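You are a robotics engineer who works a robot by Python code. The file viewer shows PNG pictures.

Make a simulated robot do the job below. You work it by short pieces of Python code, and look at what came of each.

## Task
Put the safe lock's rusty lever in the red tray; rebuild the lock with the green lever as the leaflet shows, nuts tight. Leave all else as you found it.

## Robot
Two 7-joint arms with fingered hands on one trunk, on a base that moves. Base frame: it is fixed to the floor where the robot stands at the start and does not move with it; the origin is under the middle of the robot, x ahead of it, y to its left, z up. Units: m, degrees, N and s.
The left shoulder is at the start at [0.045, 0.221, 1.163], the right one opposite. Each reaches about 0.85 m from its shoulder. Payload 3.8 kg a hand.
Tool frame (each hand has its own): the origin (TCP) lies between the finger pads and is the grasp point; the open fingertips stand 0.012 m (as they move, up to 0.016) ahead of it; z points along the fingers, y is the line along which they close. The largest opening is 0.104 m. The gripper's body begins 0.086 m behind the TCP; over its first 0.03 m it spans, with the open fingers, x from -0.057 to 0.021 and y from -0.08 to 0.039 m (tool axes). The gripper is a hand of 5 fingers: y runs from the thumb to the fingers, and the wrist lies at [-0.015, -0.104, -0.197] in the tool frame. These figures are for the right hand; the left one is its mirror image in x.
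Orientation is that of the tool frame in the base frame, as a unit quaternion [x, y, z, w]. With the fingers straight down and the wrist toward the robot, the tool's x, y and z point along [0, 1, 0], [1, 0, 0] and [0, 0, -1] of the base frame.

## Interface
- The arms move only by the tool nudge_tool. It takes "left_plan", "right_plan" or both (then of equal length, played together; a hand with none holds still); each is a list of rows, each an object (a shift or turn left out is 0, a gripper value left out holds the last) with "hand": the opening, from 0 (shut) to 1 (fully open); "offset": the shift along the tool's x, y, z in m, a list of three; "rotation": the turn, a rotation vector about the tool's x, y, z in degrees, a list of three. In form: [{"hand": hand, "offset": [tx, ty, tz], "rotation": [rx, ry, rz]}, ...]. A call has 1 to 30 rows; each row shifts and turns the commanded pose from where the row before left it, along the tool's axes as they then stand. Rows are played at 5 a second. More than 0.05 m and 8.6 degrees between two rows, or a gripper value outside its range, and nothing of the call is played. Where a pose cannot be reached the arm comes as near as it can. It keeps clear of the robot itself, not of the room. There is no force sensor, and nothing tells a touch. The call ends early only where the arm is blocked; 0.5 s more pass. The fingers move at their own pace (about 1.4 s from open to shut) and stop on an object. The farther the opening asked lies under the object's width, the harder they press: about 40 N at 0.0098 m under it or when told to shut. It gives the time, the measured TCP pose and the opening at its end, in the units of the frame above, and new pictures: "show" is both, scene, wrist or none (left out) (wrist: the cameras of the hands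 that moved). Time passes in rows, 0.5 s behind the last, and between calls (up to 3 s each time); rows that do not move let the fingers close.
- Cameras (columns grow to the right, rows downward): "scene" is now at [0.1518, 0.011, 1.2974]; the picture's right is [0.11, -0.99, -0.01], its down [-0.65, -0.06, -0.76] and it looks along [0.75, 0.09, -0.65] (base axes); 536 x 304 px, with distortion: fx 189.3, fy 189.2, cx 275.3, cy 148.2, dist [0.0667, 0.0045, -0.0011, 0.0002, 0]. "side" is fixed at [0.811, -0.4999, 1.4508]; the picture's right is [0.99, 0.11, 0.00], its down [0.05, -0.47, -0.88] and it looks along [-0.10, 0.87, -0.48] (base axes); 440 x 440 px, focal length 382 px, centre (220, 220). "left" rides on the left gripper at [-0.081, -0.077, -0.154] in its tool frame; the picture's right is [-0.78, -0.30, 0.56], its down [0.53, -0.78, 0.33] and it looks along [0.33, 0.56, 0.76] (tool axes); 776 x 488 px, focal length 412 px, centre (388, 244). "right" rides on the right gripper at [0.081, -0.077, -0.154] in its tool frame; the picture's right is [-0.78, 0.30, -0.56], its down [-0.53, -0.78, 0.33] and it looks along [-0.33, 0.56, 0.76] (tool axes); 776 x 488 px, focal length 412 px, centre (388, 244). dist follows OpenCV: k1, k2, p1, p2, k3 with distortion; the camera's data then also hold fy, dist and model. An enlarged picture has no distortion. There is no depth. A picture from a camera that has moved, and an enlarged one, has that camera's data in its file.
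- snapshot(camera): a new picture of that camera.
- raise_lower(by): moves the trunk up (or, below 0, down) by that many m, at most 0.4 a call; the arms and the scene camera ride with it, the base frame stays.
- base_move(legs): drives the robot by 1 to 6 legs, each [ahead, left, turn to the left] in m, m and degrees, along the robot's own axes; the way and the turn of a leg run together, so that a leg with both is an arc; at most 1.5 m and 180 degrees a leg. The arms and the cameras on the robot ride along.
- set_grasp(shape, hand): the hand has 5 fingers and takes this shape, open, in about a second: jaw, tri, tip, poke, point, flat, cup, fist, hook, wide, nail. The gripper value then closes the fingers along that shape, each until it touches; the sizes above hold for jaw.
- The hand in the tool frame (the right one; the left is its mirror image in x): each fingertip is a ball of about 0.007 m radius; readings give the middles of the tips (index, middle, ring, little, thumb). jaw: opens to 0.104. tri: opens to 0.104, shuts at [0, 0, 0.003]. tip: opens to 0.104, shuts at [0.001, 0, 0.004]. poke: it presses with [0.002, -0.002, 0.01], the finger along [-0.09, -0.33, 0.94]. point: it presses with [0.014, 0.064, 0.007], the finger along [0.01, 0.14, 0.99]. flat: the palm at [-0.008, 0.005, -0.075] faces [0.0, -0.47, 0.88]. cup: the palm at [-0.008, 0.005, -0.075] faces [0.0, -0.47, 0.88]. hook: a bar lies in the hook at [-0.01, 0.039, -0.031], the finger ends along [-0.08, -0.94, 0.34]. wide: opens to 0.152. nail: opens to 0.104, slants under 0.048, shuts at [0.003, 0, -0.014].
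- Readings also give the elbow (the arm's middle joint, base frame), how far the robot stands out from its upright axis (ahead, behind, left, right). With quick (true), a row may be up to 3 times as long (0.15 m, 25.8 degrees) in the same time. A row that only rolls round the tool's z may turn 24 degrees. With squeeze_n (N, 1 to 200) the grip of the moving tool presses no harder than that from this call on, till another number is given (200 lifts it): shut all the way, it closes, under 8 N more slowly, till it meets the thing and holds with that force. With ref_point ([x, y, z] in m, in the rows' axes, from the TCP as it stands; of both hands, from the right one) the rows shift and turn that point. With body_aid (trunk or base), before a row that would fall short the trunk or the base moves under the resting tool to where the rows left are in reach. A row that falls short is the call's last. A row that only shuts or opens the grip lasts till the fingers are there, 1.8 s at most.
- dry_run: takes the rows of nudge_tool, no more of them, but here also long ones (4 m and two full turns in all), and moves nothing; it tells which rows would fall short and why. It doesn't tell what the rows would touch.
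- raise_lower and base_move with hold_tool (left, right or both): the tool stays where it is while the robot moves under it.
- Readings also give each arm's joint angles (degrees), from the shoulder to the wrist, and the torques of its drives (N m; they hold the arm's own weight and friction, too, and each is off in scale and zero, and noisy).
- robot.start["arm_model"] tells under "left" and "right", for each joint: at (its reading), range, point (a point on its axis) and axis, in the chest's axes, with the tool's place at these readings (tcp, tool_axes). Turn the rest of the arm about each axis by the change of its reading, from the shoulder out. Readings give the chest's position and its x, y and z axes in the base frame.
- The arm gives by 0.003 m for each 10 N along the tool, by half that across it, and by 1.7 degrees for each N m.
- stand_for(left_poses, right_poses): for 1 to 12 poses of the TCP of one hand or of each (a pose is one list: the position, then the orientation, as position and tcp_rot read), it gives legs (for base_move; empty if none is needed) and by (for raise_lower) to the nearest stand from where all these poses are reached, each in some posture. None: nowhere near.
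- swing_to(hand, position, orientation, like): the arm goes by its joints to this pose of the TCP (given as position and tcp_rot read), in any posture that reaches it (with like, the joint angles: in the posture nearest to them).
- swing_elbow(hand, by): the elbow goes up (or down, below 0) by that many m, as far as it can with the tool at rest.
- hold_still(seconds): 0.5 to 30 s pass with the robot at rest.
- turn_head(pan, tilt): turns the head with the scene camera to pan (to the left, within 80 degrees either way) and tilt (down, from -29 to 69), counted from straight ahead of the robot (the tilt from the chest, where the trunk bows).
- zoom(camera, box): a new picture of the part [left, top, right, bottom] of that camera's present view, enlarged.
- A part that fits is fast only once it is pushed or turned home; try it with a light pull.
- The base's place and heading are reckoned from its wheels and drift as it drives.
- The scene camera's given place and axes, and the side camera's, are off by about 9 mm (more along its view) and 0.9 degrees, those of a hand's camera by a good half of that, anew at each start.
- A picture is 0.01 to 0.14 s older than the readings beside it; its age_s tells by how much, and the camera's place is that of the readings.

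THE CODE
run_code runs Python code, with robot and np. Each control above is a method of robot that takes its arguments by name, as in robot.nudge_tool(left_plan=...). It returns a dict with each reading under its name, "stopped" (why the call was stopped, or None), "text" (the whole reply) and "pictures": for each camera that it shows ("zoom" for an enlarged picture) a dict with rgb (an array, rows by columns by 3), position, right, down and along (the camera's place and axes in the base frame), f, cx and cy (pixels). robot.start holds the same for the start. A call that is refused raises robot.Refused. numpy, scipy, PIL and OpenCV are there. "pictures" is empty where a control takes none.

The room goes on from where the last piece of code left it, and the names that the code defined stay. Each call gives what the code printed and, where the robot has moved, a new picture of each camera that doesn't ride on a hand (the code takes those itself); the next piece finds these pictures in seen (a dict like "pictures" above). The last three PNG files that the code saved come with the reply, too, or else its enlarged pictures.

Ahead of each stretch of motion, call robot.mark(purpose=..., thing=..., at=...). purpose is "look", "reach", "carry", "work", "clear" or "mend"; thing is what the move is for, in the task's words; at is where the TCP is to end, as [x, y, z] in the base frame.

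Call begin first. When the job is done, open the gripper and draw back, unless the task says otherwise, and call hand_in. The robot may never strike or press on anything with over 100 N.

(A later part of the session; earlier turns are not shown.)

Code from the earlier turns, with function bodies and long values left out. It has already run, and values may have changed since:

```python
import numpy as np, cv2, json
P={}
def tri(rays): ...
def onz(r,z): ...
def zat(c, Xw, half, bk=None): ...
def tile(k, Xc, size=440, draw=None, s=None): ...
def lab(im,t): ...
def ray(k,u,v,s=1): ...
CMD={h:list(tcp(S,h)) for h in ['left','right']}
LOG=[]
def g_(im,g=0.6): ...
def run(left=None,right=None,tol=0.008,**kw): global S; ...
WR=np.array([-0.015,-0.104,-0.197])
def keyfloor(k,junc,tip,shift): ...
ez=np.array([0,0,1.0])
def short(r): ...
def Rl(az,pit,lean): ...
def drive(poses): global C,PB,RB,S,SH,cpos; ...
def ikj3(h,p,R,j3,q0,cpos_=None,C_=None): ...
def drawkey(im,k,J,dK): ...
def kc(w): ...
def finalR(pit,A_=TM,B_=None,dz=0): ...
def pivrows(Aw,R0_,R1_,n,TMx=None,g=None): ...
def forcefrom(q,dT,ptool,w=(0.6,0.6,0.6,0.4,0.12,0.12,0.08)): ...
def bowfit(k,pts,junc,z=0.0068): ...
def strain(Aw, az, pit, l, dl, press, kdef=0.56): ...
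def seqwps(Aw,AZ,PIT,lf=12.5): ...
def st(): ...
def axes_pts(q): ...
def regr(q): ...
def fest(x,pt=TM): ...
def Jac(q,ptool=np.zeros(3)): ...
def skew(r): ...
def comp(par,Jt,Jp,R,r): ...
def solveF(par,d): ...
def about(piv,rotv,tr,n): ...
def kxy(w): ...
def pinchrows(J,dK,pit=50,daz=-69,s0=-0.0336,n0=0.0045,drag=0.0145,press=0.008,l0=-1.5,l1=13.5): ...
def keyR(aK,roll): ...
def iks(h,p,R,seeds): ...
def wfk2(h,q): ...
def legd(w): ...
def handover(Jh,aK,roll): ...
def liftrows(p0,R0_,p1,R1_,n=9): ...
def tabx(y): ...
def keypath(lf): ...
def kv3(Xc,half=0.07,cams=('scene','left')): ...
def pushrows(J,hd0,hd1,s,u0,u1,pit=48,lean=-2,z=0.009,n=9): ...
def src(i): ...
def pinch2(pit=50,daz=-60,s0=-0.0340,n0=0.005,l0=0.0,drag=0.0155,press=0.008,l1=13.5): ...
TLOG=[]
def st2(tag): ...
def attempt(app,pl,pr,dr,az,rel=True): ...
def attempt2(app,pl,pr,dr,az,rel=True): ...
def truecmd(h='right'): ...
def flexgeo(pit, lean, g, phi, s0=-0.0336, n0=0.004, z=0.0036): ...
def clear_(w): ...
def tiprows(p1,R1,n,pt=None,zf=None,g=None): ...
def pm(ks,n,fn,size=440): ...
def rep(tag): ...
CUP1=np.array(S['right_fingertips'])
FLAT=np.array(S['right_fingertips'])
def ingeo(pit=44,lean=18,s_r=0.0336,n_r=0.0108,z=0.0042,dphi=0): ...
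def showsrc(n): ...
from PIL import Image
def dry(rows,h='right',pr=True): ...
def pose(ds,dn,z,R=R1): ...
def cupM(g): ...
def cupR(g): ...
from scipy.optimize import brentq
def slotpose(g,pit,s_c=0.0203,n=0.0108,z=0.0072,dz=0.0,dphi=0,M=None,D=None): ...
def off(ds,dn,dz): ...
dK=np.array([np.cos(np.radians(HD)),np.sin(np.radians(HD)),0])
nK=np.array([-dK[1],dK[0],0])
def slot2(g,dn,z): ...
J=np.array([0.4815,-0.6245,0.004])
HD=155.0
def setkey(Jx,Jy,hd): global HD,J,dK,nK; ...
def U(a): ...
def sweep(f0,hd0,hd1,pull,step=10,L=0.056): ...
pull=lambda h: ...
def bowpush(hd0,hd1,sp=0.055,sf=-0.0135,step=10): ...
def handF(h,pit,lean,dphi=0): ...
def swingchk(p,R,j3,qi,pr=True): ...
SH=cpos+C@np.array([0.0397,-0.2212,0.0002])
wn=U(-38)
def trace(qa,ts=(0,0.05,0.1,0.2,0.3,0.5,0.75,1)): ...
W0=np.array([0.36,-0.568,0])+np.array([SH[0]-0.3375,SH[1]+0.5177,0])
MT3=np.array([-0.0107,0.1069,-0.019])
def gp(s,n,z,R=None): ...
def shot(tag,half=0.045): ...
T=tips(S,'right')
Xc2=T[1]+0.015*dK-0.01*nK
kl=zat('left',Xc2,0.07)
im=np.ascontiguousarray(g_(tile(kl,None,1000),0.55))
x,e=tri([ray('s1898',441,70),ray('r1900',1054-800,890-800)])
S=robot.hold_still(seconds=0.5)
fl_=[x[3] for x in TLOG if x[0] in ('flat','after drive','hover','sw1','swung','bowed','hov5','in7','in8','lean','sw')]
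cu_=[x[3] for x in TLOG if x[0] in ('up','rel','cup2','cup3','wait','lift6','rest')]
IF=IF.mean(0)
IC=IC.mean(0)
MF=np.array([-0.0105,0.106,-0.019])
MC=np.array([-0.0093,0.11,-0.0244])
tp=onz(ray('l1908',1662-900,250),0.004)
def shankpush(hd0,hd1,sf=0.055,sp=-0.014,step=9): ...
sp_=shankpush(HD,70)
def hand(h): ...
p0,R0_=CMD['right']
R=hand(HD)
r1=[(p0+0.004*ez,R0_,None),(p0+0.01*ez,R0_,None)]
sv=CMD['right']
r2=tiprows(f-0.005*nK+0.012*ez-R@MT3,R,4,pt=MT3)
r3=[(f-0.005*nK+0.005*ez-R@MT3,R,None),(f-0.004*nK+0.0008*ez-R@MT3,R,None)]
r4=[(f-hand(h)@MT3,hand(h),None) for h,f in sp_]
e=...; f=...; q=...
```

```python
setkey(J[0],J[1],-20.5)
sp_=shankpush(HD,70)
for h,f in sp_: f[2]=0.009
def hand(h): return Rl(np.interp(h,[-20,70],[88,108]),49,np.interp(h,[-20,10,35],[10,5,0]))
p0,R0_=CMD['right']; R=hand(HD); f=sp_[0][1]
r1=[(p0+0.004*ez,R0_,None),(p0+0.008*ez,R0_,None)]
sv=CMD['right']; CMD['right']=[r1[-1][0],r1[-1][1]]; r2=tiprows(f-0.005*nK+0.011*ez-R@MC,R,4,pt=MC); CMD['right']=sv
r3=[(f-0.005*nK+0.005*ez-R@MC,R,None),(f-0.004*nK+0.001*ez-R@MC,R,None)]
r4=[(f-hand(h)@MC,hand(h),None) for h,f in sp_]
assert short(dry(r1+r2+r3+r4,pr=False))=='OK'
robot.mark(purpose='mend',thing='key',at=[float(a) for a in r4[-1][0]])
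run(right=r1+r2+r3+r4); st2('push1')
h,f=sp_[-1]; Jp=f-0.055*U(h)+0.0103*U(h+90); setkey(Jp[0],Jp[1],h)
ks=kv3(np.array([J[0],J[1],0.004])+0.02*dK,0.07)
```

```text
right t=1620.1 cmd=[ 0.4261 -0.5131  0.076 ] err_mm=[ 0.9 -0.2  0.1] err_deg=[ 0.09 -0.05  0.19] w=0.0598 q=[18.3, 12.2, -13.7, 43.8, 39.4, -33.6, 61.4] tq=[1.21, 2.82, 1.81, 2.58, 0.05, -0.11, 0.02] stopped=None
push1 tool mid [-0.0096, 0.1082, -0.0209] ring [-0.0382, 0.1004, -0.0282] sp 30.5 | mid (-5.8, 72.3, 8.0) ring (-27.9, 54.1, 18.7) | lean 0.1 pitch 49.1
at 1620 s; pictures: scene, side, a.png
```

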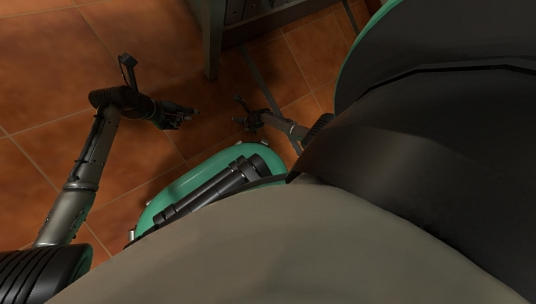

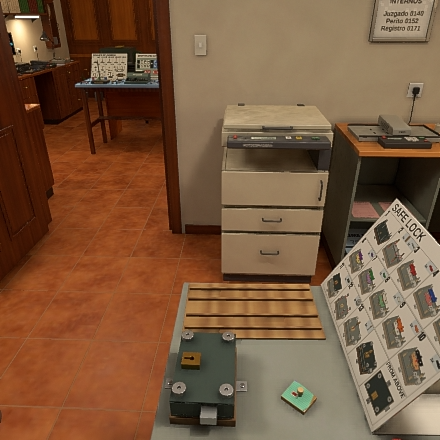

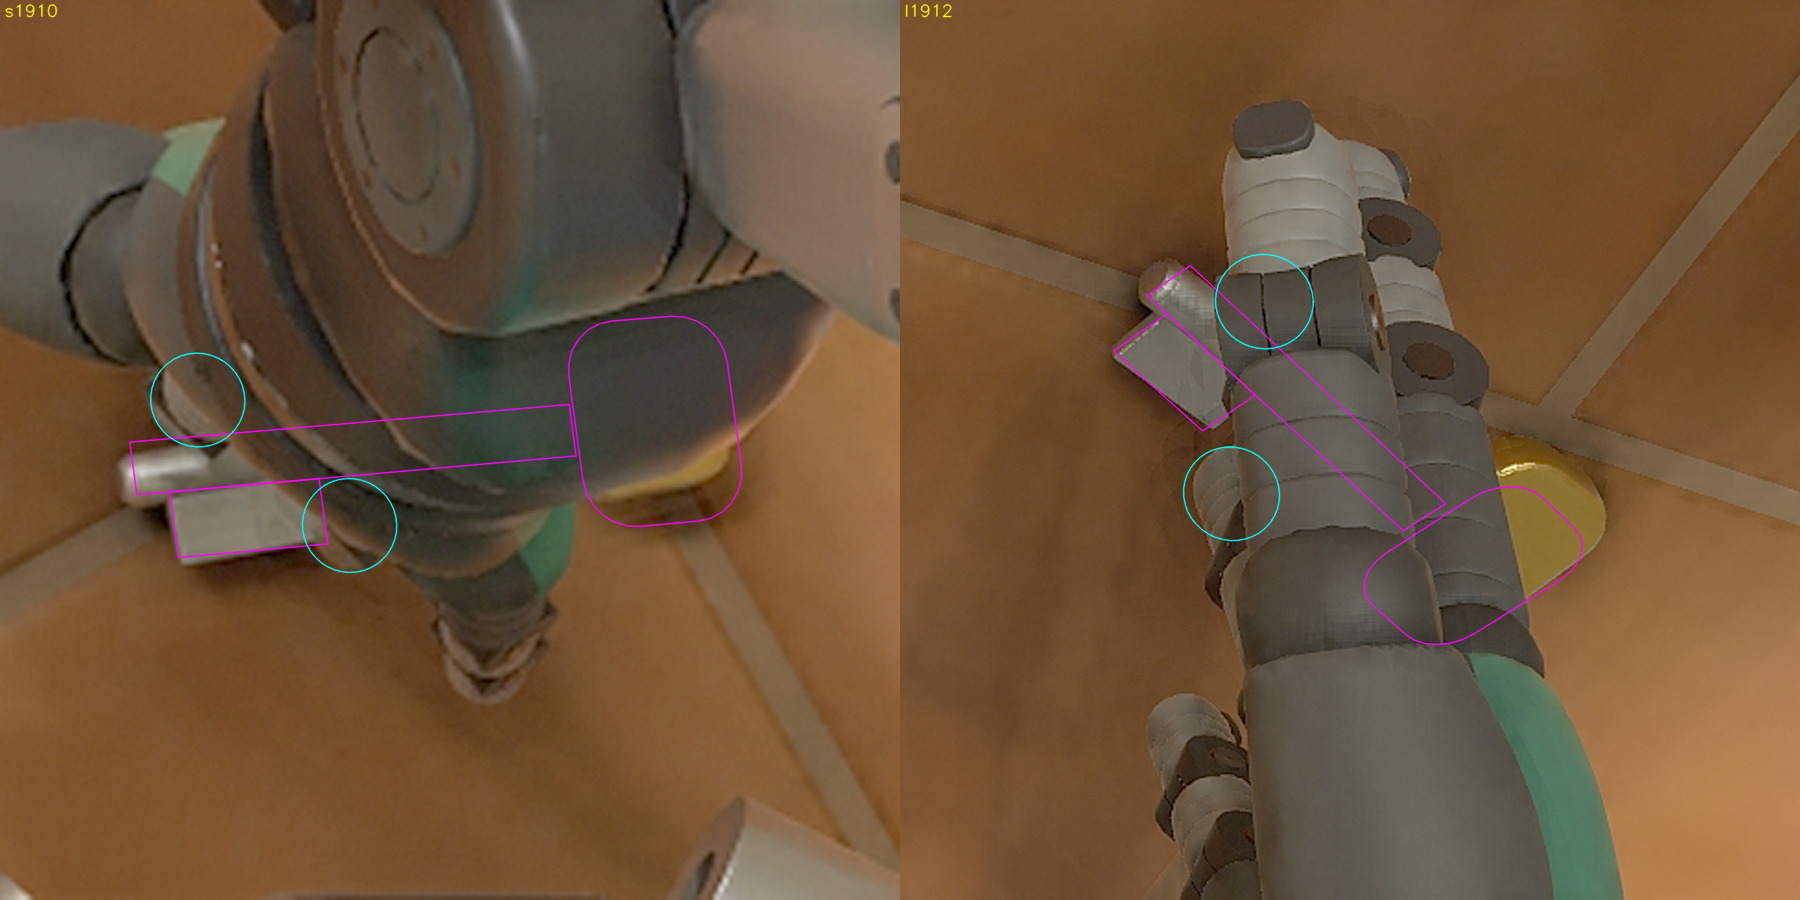

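```python
setkey(*(J+0.001*dK-0.0035*nK)[:2],74.3)
def bowpush2(hd0,hd1,sp=0.064,sf=-0.014,step=8):
    piv=J+sp*dK; n=int(np.ceil(abs(hd1-hd0)/step)); out=[]
    for i,h in enumerate(np.linspace(hd0,hd1,n+1)):
        f=piv+(sf-0.004*i/n-sp)*U(h)+0.023*U(h+90); f[2]=0.009; out.append((h,f))
    return out
bp=bowpush2(HD,152)
def hand(h): return Rl(np.interp(h,[74,152],[105,75]),49,np.interp(h,[74,110,152],[0,3,11]))
p0,R0_=CMD['right']; R=hand(HD); f=bp[0][1]
r1=[(p0+0.004*ez-0.001*nK,R0_,None),(p0+0.011*ez-0.001*nK,R0_,None)]
sv=CMD['right']; CMD['right']=[r1[-1][0],r1[-1][1]]; r2=tiprows(f+0.005*nK+0.012*ez-R@MC,R,5,pt=MC); CMD['right']=sv
r3=[(f+0.005*nK+0.005*ez-R@MC,R,None),(f+0.004*nK+0.001*ez-R@MC,R,None)]
r4=[(f-hand(h)@MC,hand(h),None) for h,f in bp]
sh_=short(dry(r1+r2+r3+r4,pr=False)); print(sh_)
q=np.array(S['right_joint angles']); ok=sh_=='OK'
for (h,f),r in list(zip(bp,r4))[::2]:
    q,e=ikj3('right',r[0],r[1],-13,q); w=r[0]+r[1]@WR; a=np.linalg.norm(w-SH); b=(w-W0)@wn; c=(r[0]+r[1]@CUP1[3]-W0)@wn
    print(round(h),np.round(f,3),round(a,4),np.round(q),int(b*1000),int(c*1000)); ok&=(a<0.615 and b>0.04 and c>0.02)
assert ok
robot.mark(purpose='mend',thing='key',at=[float(a) for a in r4[-1][0]])
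run(right=r1+r2+r3+r4); st2('push2')
h,f=bp[-1]; Jp=f+0.014*U(h)-0.023*U(h+90); setkey(Jp[0],Jp[1],h)
ks=kv3(np.array([J[0],J[1],0.004])+0.02*dK,0.07)
```

```text
OK
74 [ 0.394 -0.658  0.009] 0.5979 [ 12.  17. -13.  44.  52. -30.  53.] 60 30
90 [ 0.414 -0.668  0.009] 0.6016 [ 15.  18. -13.  41.  58. -29.  54.] 78 47
105 [ 0.437 -0.672  0.009] 0.6048 [ 18.  18. -13.  39.  61. -27.  56.] 93 64
121 [ 0.459 -0.67   0.009] 0.6069 [ 20.  17. -13.  37.  63. -25.  59.] 100 76
136 [ 0.481 -0.662  0.009] 0.608 [ 21.  16. -13.  36.  64. -20.  63.] 99 85
152 [ 0.499 -0.648  0.009] 0.6089 [ 23.  13. -13.  36.  60. -16.  71.] 91 88
right t=1624.6 cmd=[ 0.5192 -0.5593  0.0766] err_mm=[ 0.7 -1.4 -1.2] err_deg=[ 0.04 -0.08 -0.3 ] w=0.0598 q=[22.0, 9.1, -0.2, 36.0, 53.3, -19.0, 64.6] tq=[1.58, 3.6, 2.06, 2.9, 0.05, 0.44, -0.01] stopped=None
push2 tool mid [-0.0096, 0.1082, -0.0209] ring [-0.0382, 0.1004, -0.0282] sp 30.5 | mid (26.8, -75.7, 6.8) ring (26.2, -45.6, 11.8) | lean 11.1 pitch 49.1
at 1625 s; pictures: scene, side, a.png
```

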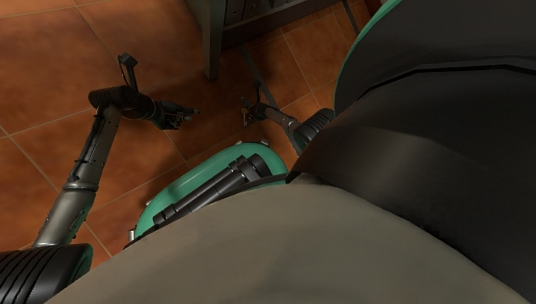

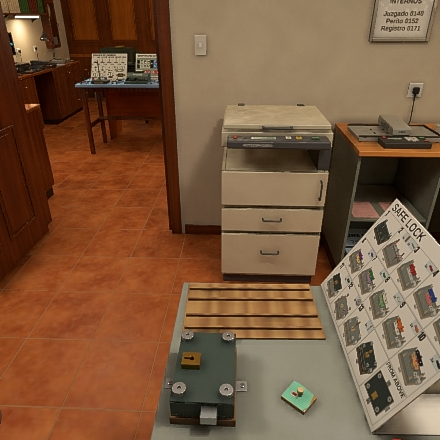

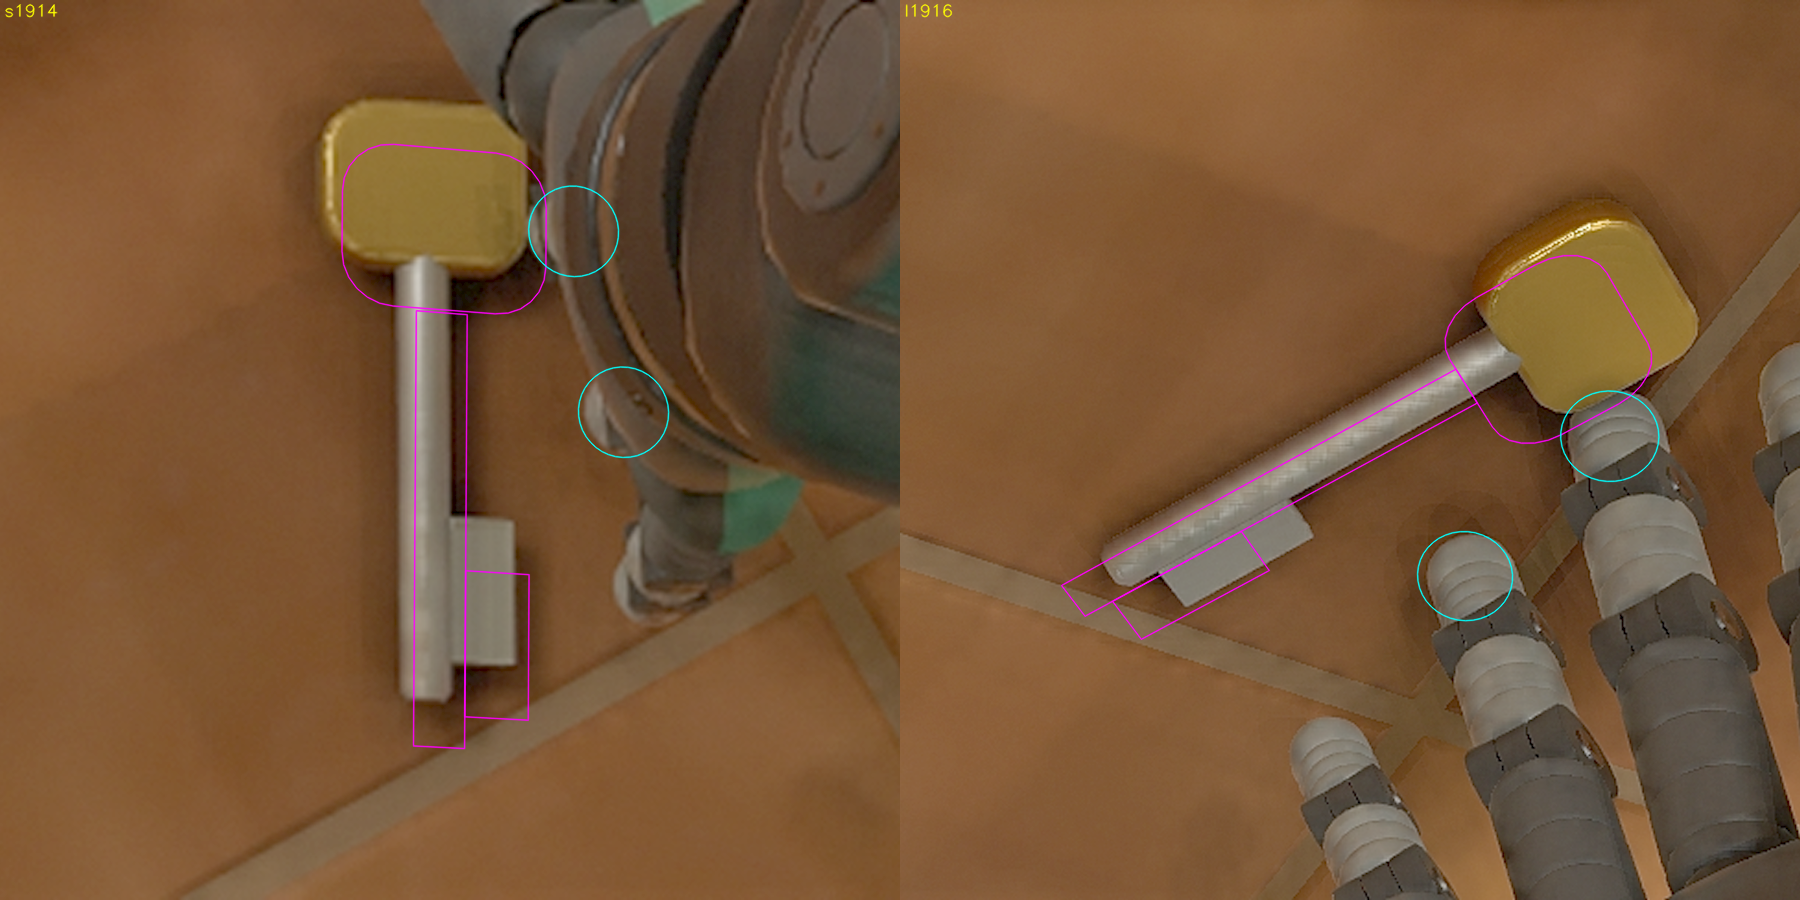

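```python
a1,b1,d1=keyfloor('s1914',(422,268),(427,698),(0,0))
a2,b2,d2=keyfloor('l1916',(1499-900,350),(1114-900,567),(0,0))
setkey(*(0.5*(a1+a2))[:2],153.0)
RC_=np.array([-0.038,0.1004,-0.0272]); DC=RC_-MC; print(np.linalg.norm(DC))
def snap(zr,zm,pit=46,sc=0.0203,n=0.0102):
    return slotpose(1.0,pit,s_c=sc,n=n,z=zm,dz=zr-zm,M=MC,D=DC)
q=np.array(S['right_joint angles'])
for shift in (np.zeros(3),np.array([0.016,-0.012,0])):
  for zr,zm in ((0.016,0.019),(0.010,0.013),(0.008,0.010),(0.0066,0.0076),(0.0052,0.0058)):
    p,R,az,ln=snap(zr,zm); p=p+shift; w=p+R@WR; q,e=ikj3('right',p,R,10,q)
    print(round(az),round(ln,1),round(np.linalg.norm(w-SH),4),int((w-W0)@wn*1000),np.round(q),short(dry([(p+0.01*ez,R,None),(p,R,None)],pr=False)))
```

```text
junction [ 0.5052 -0.6214  0.004 ] tip [ 0.4448 -0.5906  0.004 ] len 0.0677 az 153.0
junction [ 0.5052 -0.6214  0.004 ] tip [ 0.4457 -0.591   0.004 ] len 0.0668 az 152.9
0.030392268753747224
72 22.9 0.6054 20 [17. -1. 10. 38. 84. -4. 22.] OK
72 22.9 0.6114 20 [ 20.  -0.  10.  33. 115.  -5. -10.] OK
72 21.0 0.6119 28 [21.  0. 10. 33. 86. -5. 20.] OK
72 19.0 0.6122 36 [22.  1. 10. 33. 64. -6. 42.] OK
72 18.3 0.6133 39 [22.  1. 10. 31. 61. -7. 45.] OK
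72 22.9 0.6081 40 [20.  1. 10. 36. 80. -5. 26.] OK
72 22.9 0.614 40 [ 22.   2.  10.  31. 108.  -6.  -3.] OK
72 21.0 0.6148 48 [24.  2. 10. 30. 86. -6. 20.] OK
72 19.0 0.6153 56 [25.  2. 10. 29. 68. -7. 38.] OK
72 18.3 0.6165 59 [26.  3. 10. 28. 66. -8. 40.] OK
at 1625 s; pictures: scene, side
```

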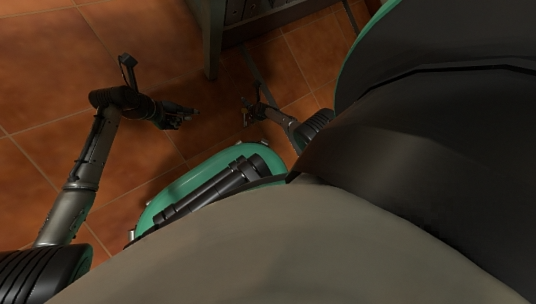

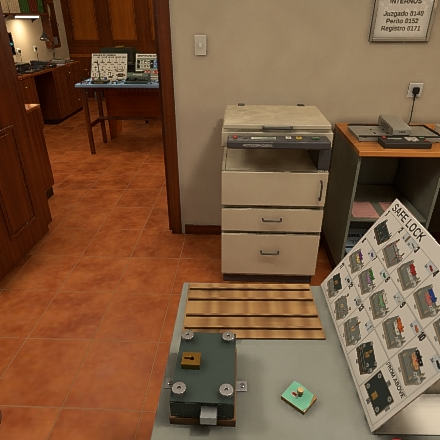

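```python
for pit in (46,48):
 for sx,sy in ((0,-0.015),(-0.005,-0.025),(-0.015,-0.035),(-0.01,-0.04),(-0.025,-0.05),(-0.02,-0.055)):
    shift=np.array([sx,sy,0]); o=[]; q=np.array([20,3,15,33,80,-12,20.])
    for zr,zm in ((0.010,0.0125),(0.0054,0.0058)):
        p,R,az,ln=snap(zr,zm,pit); p=p+shift; w=p+R@WR; q,e=ikj3('right',p,R,15,q)
        o.append((round(ln,1),round(float(np.linalg.norm(w-SH)),4),int((w-W0)@wn*1000),np.round(q).astype(int).tolist()))
    print(pit,sx,sy,o)
```

```text
46 0 -0.015 [(21.9, 0.6114, 33, [20, 0, 15, 33, 91, -7, 10]), (17.9, 0.6139, 50, [23, 1, 15, 31, 63, -9, 38])]
46 -0.005 -0.025 [(21.9, 0.6115, 35, [20, 1, 15, 33, 94, -8, 8]), (17.9, 0.6139, 52, [22, 2, 15, 31, 68, -10, 34])]
46 -0.015 -0.035 [(21.9, 0.6113, 34, [19, 2, 15, 33, 99, -9, 3]), (17.9, 0.6136, 51, [21, 3, 15, 31, 73, -11, 29])]
46 -0.01 -0.04 [(21.9, 0.6123, 41, [19, 2, 15, 32, 98, -10, 4]), (17.9, 0.6147, 58, [22, 3, 15, 30, 75, -11, 28])]
46 -0.025 -0.05 [(21.9, 0.612, 35, [18, 3, 15, 33, 104, -11, -1]), (17.9, 0.6141, 52, [20, 4, 15, 31, 81, -12, 22])]
46 -0.02 -0.055 [(21.9, 0.6131, 42, [19, 4, 15, 32, 104, -11, -1]), (17.9, 0.6154, 59, [21, 5, 15, 29, 82, -12, 21])]
48 0 -0.015 [(22.2, 0.6113, 35, [20, 1, 15, 33, 97, -10, 5]), (18.2, 0.6137, 52, [22, 2, 15, 31, 73, -11, 29])]
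48 -0.005 -0.025 [(22.2, 0.6116, 37, [19, 2, 15, 33, 99, -11, 3]), (18.2, 0.6139, 54, [22, 3, 15, 31, 77, -12, 26])]
48 -0.015 -0.035 [(22.2, 0.6116, 35, [18, 2, 15, 33, 103, -12, 0]), (18.2, 0.6137, 52, [21, 4, 15, 31, 82, -13, 22])]
48 -0.01 -0.04 [(22.2, 0.6126, 42, [19, 3, 15, 32, 103, -12, 1]), (18.2, 0.6149, 59, [22, 4, 15, 30, 83, -13, 21])]
48 -0.025 -0.05 [(22.2, 0.6126, 37, [18, 4, 15, 32, 108, -13, -4]), (18.2, 0.6146, 54, [20, 5, 15, 30, 88, -14, 16])]
48 -0.02 -0.055 [(22.2, 0.6136, 44, [18, 5, 15, 31, 108, -14, -3]), (18.2, 0.6158, 61, [21, 6, 15, 29, 89, -14, 15])]
at 1625 s; pictures: none, as the robot has not moved
```

```python
p0,R0_=CMD['right']; pS,RS_,az_,ln=snap(0.0165,0.019,47)
robot.mark(purpose='mend',thing='key',at=[float(a) for a in pS])
run(right=[(p0+0.005*ez+0.001*nK,R0_,None),(p0+0.015*ez+0.001*nK,R0_,None)])
bx,by,bh=S['robot x, y, heading']; drive([[bx+0.015,by+0.035,bh]]); print(SH)
W0=np.array([0.36,-0.568,0])+np.array([SH[0]-0.3375,SH[1]+0.5177,0])
rows=tiprows(pS,RS_,5,pt=MC); print(short(dry(rows,pr=False)))
run(right=rows); st2('hov6')
ks=kv3(np.array([J[0],J[1],0.004])+0.02*dK,0.06)
```

```text
right t=1625.4 cmd=[ 0.5188 -0.5602  0.0916] err_mm=[-0.9  0.6  0.3] err_deg=[-0.05  0.04 -0.27] w=0.0598 q=[16.6, 9.1, 1.3, 46.4, 43.4, -22.8, 74.6] tq=[1.2, 4.29, 2.05, 3.41, -0.06, 0.56, 0.06] stopped=None
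[[0.0194, 0.0328, 0.0]] None [0.1596, -0.3123, 7.7] [0.501, 0.382, 0.358, 0.367] 1626.5
[ 0.3421 -0.5118  0.8695]
OK
right t=1628.6 cmd=[ 0.5108 -0.5352  0.0816] err_mm=[-0.7 -0.9 -0.2] err_deg=[ 0.11 -0.04  0.02] w=0.0598 q=[18.0, 18.5, -32.1, 39.2, 80.4, 6.3, 69.7] tq=[0.68, 3.92, 2.47, 1.58, -0.28, 0.67, 0.03] stopped=None
hov6 tool mid [-0.0096, 0.1082, -0.0209] ring [-0.0382, 0.1004, -0.0282] sp 30.5 | mid (5.8, 7.5, 17.5) ring (36.0, 12.0, 16.6) | lean 22.1 pitch 47.1
at 1629 s; pictures: scene, side, a.png
```

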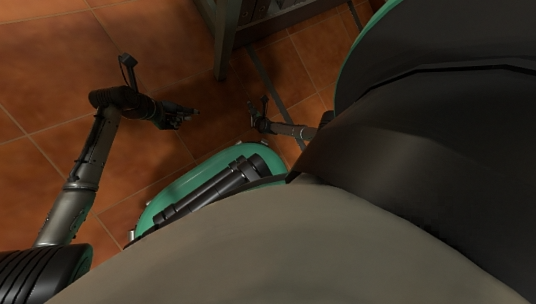

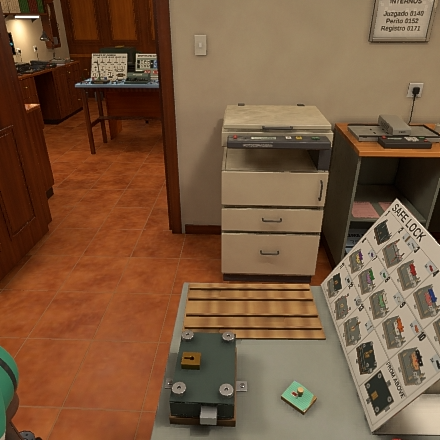

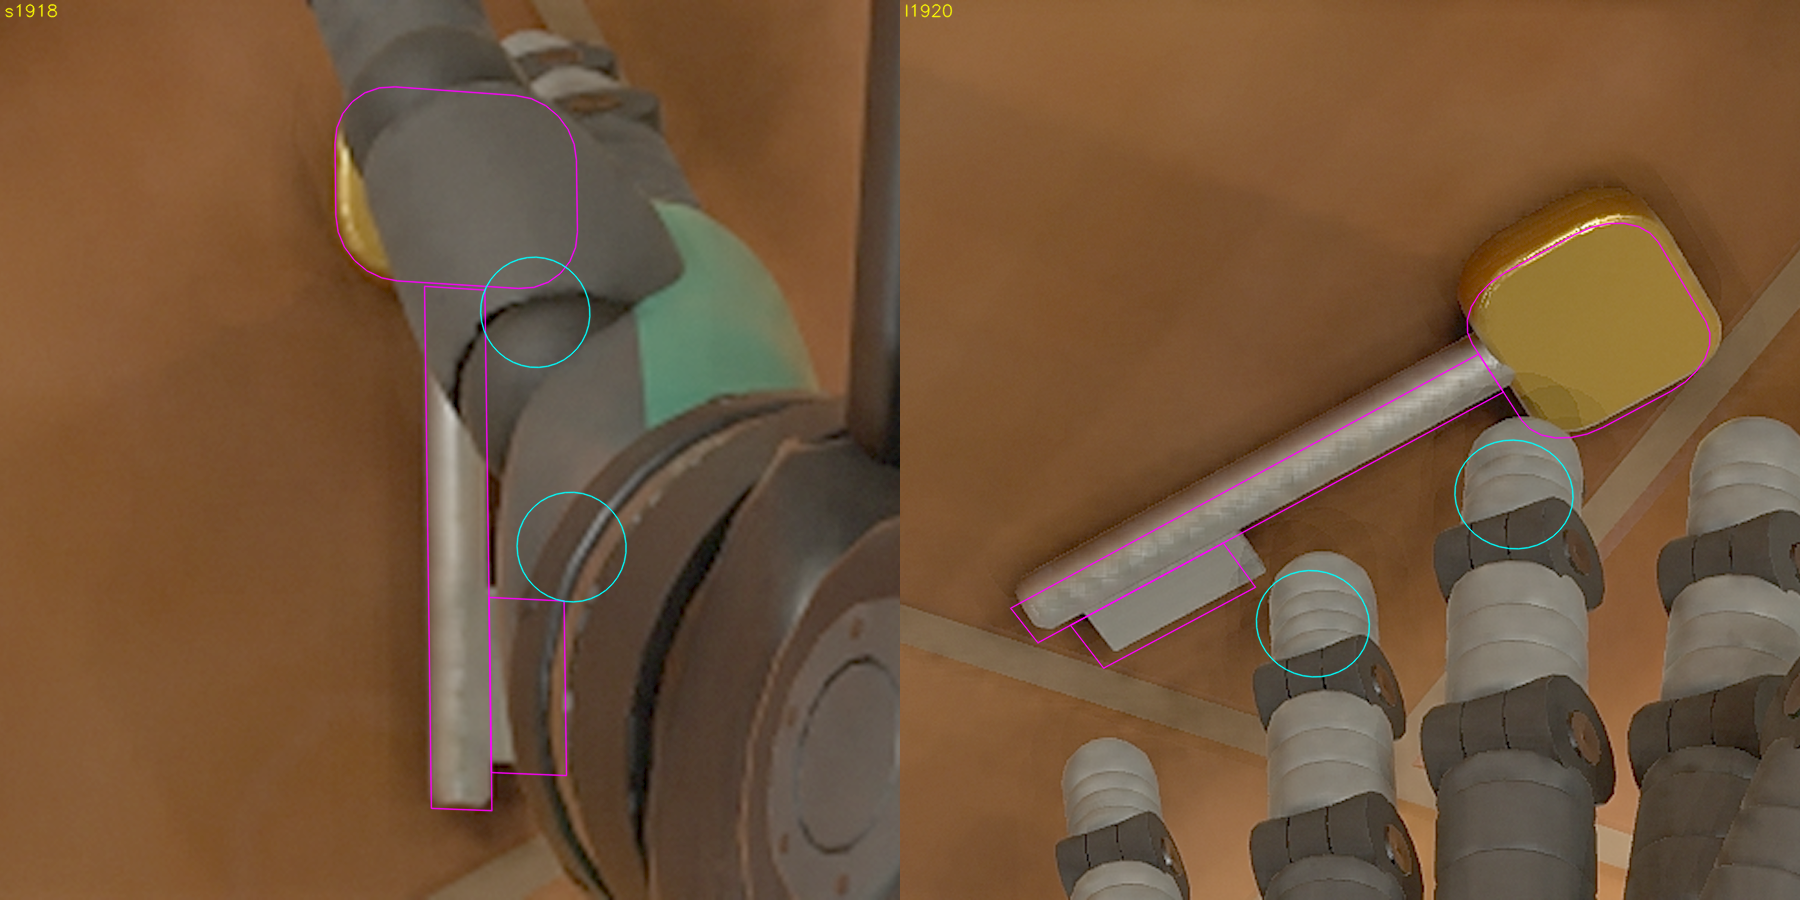

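```python
setkey(*(J-0.0012*dK)[:2],153.0)
M6=np.array([-0.0096,0.1076,-0.0214]); R6=np.array([-0.0382,0.1006,-0.0278]); D6=R6-M6
def snap(zr,zm,pit=47,sc=0.0203,n=0.0106):
    p,R,az,ln=slotpose(1.0,pit,s_c=sc,n=n,z=zm,dz=zr-zm,M=M6,D=D6); print(round(az,1),round(ln,1),round(float(np.linalg.norm(p+R@WR-SH)),4),int((p+R@WR-W0)@wn*1000),end=' | '); return (p,R,None)
rows=[snap(0.016,0.0172),snap(0.0135,0.015),snap(0.011,0.0127),snap(0.009,0.0106),snap(0.0078,0.009),snap(0.0074,0.008)]
print(short(dry(rows,pr=False)))
q,e=ikj3('right',rows[-1][0],rows[-1][1],-32,np.array(S['right_joint angles'])); print(np.round(q))
```

```text
63.2 20.6 0.6042 42 | 63.2 21.2 0.607 39 | 63.2 21.6 0.6097 38 | 63.2 21.4 0.6116 39 | 63.2 20.6 0.6123 42 | 63.2 19.5 0.6121 47 | OK
[ 23.  16. -32.  33.  96.   6.  62.]
at 1629 s; pictures: scene, side
```

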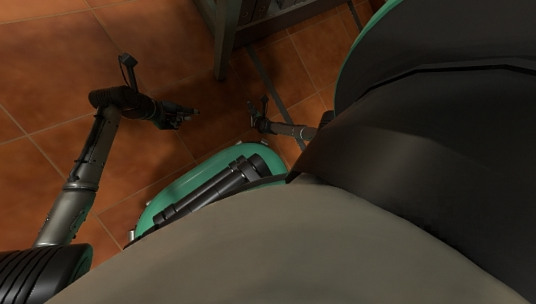

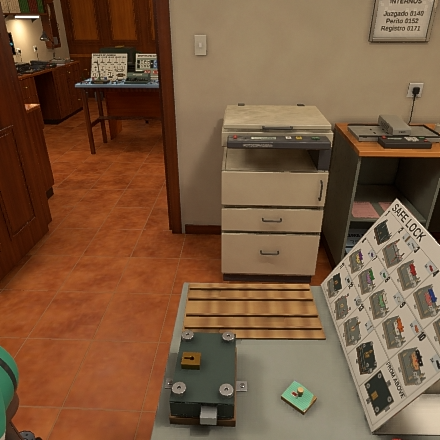

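```python
r0=tiprows(rows[0][0],rows[0][1],2,pt=M6)
robot.mark(purpose='mend',thing='key',at=[float(a) for a in rows[-1][0]])
run(right=r0+rows[1:]); T=st2('snap'); print(fest(LOG[-1],(M6+R6)/2)[1])
ks=kv3(np.array([J[0],J[1],0.004])+0.02*dK,0.06)
kk=zat('left',np.array([J[0],J[1],0.007])+0.022*dK+0.008*nK,0.04); im=np.ascontiguousarray(g_(tile(kk,None,1000),0.55)); lab(im,kk); Image.fromarray(im.astype(np.uint8)).save('b.png')
```

```text
right t=1630.6 cmd=[ 0.5259 -0.5439  0.0716] err_mm=[-0.7 -1.5  0.5] err_deg=[ 0.05 -0.27  0.03] w=0.0598 q=[21.2, 13.5, -22.5, 32.6, 81.5, 3.2, 66.5] tq=[0.5, 3.88, 1.67, 2.53, -0.09, 0.44, 0.09] stopped=None
snap tool mid [-0.0099, 0.1092, -0.0233] ring [-0.0364, 0.101, -0.0281] sp 28.2 | mid (5.3, 14.5, 8.3) ring (33.3, 12.6, 8.1) | lean 19.7 pitch 47.2
[ 0.8 -0.5 -2.3]
at 1631 s; pictures: scene, side, a.png, b.png
```

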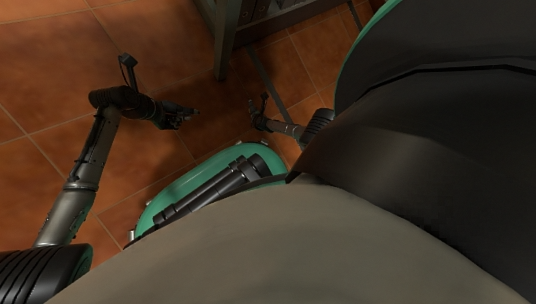

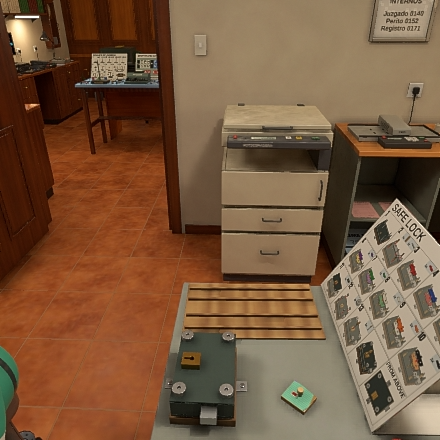

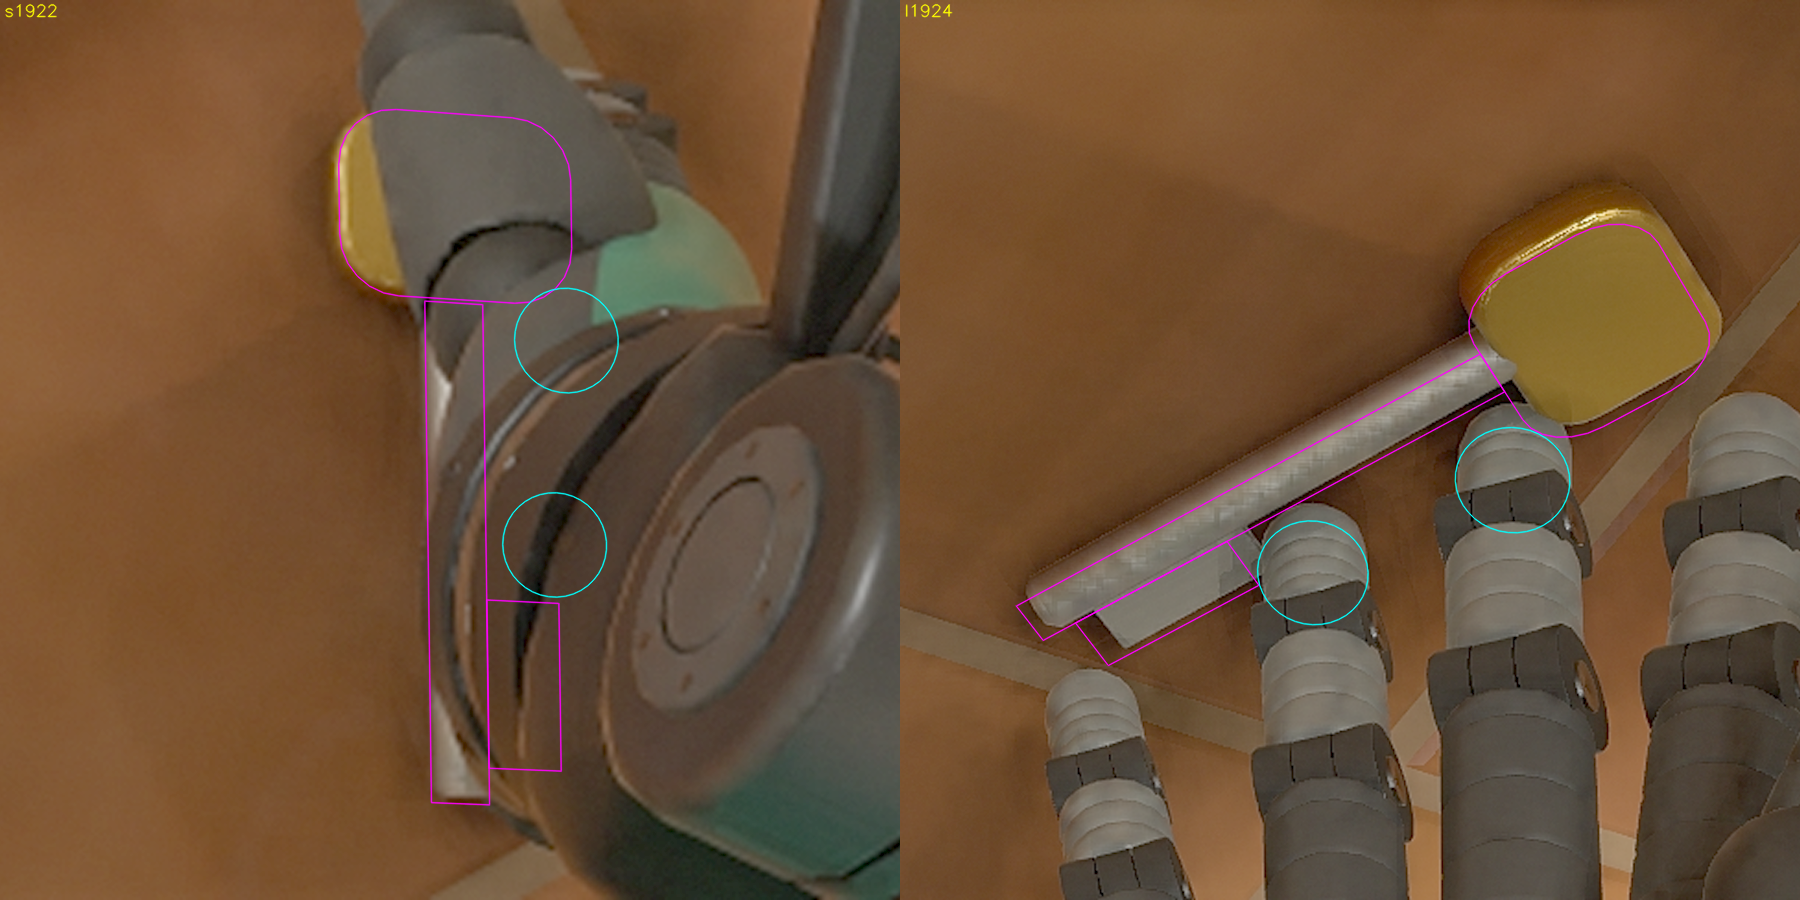

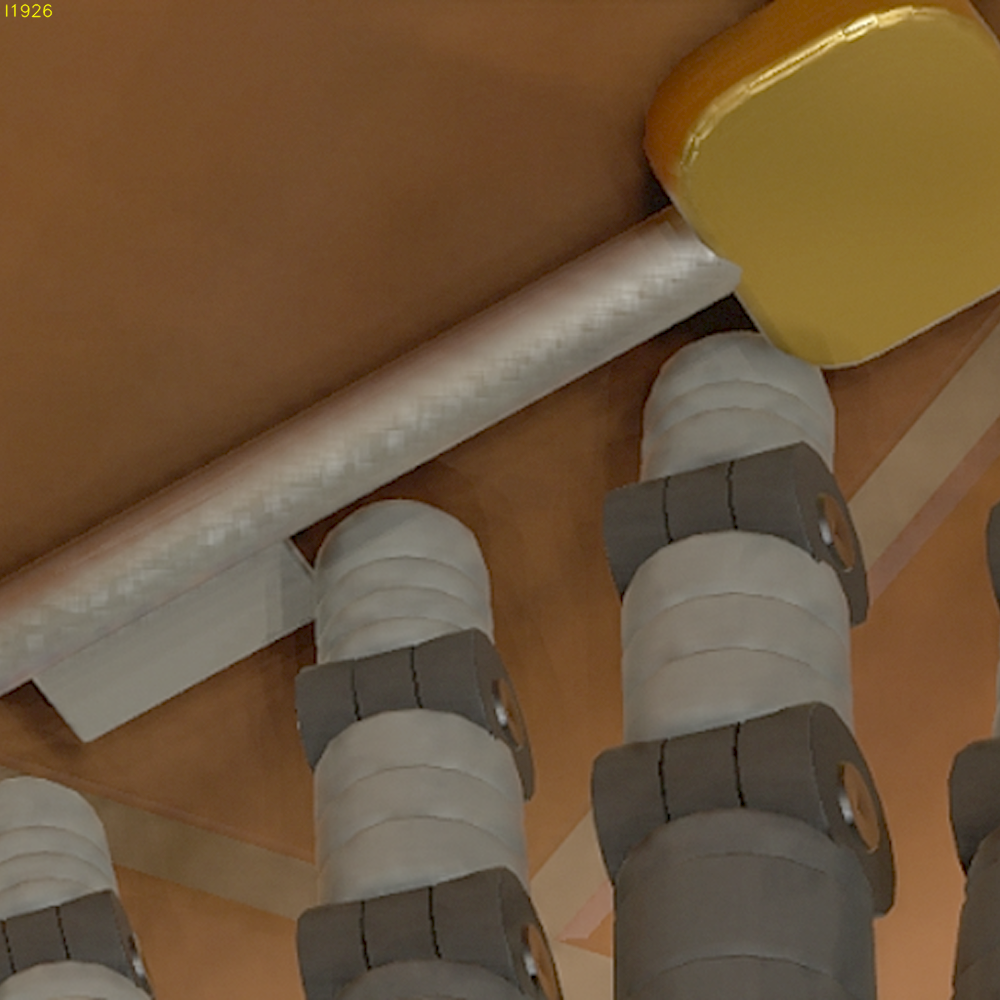

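```python
pI,RI=[x.copy() for x in CMD['right']]
run(right=[(pI+ez*d,RI,None) for d in (0.002,0.006,0.01)]); st2('lift10')
ks=kv3(np.array([J[0],J[1],0.004])+0.02*dK,0.06)
```

```text
right t=1631.7 cmd=[ 0.5259 -0.5439  0.0816] err_mm=[-0.3 -1.2  2.5] err_deg=[ 0.2  -0.38  0.29] w=0.0599 q=[15.5, 2.2, 12.4, 41.8, 54.6, -8.6, 59.0] tq=[0.15, 2.38, 1.26, 3.19, 0.02, 0.67, 0.02] stopped=None
lift10 tool mid [-0.0091, 0.109, -0.0237] ring [-0.0394, 0.1014, -0.0284] sp 31.6 | mid (4.0, 14.0, 20.7) ring (35.5, 12.5, 18.7) | lean 19.7 pitch 47.4
at 1632 s; pictures: scene, side, a.png
```

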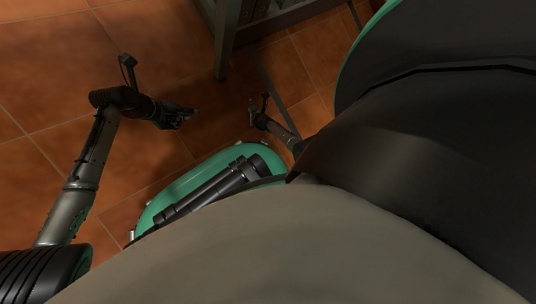

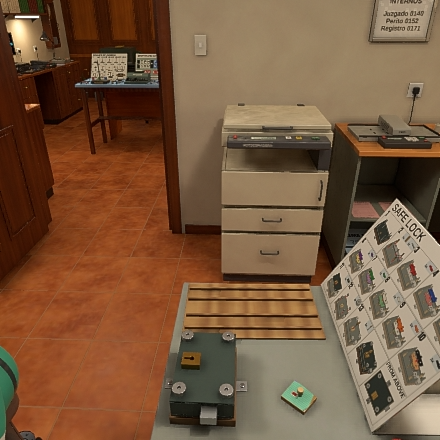

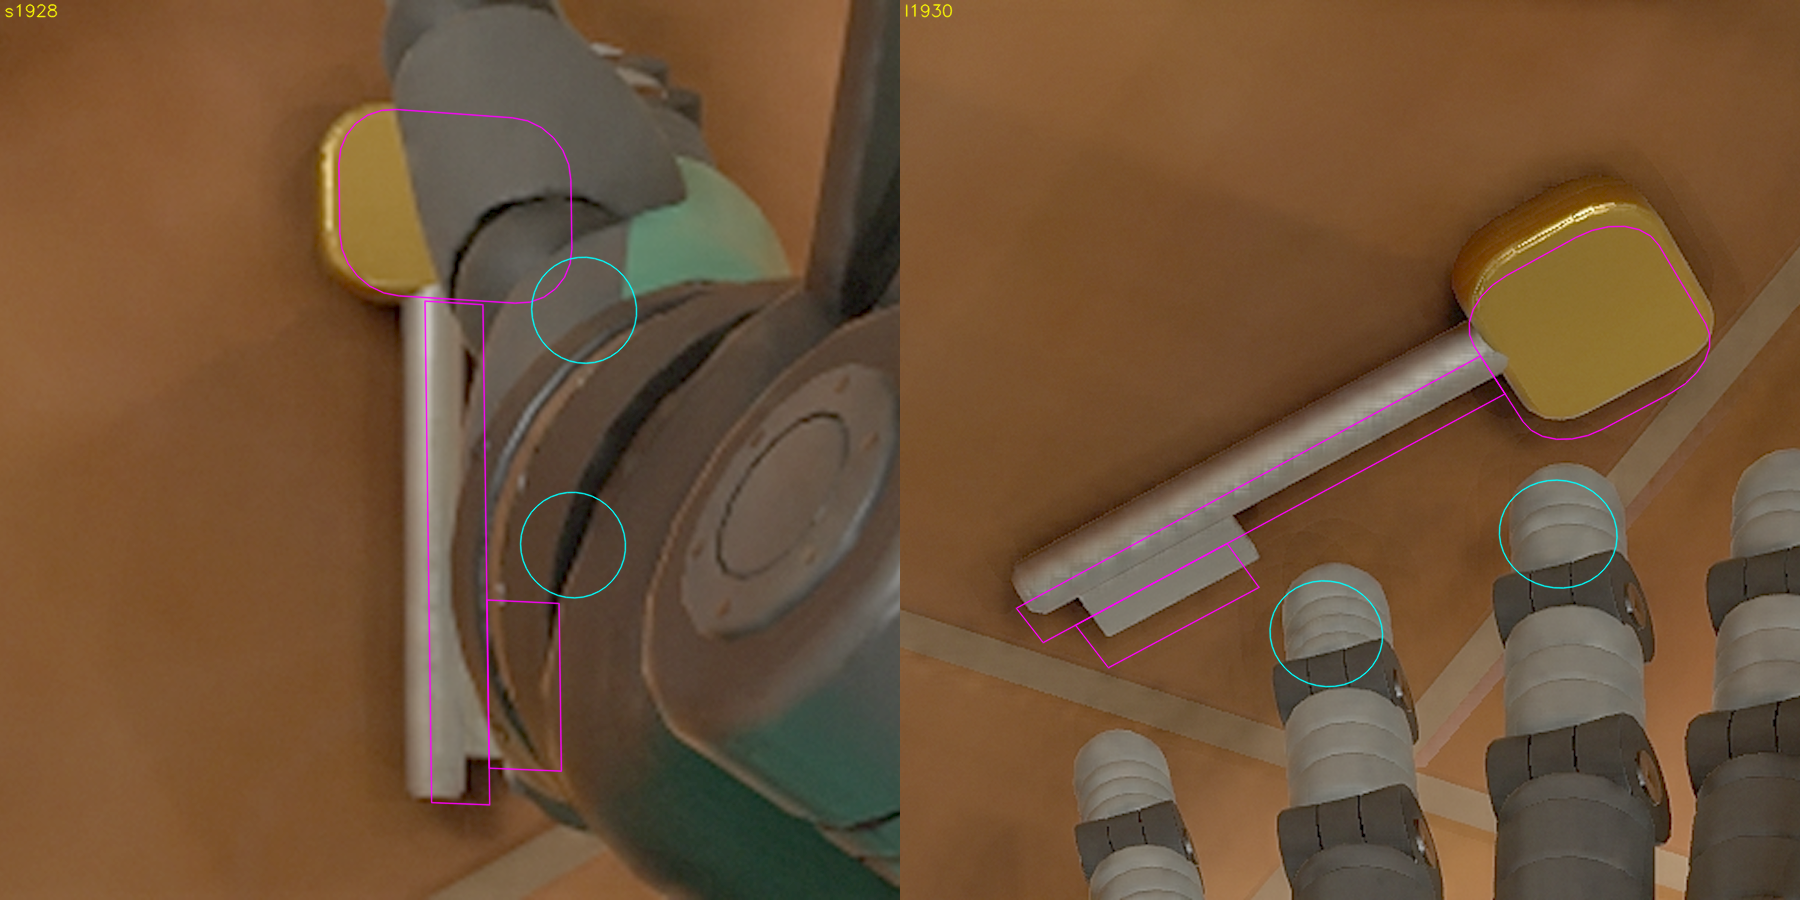

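```python
import linecache
r=robot.snapshot(camera='side'); im=r['pictures']['side']['rgb']
Image.fromarray(im).resize((1320,1320),Image.LANCZOS).save('a.png')
im=robot.start['pictures']['scene']['rgb']
Image.fromarray(im).resize((1608,912),Image.LANCZOS).save('b.png')
print(list(robot.start['pictures'].keys()))
ks_=[k for k in P.keys()]; print(len(ks_),ks_[:40])
```

```text
['scene', 'right', 'left', 'side']
1856 ['s1', 'd1', 's2', 'left0', 'right0', 'l1', 'r1', 'd2', 's3', 's4', 'l2', 'r0', 's5', 's6', 'd0', 's7', 's10', 'l10', 'r10', 's11', 's101', 's102', 'd103', 'd104', 'l105', 'l106', 's107', 's108', 'd109', 'd110', 'l111', 'l112', 's113', 's114', 'r115', 'r116', 'r117', 'r118', 'l11', 'r11']
at 1632 s; pictures: a.png, b.png
```

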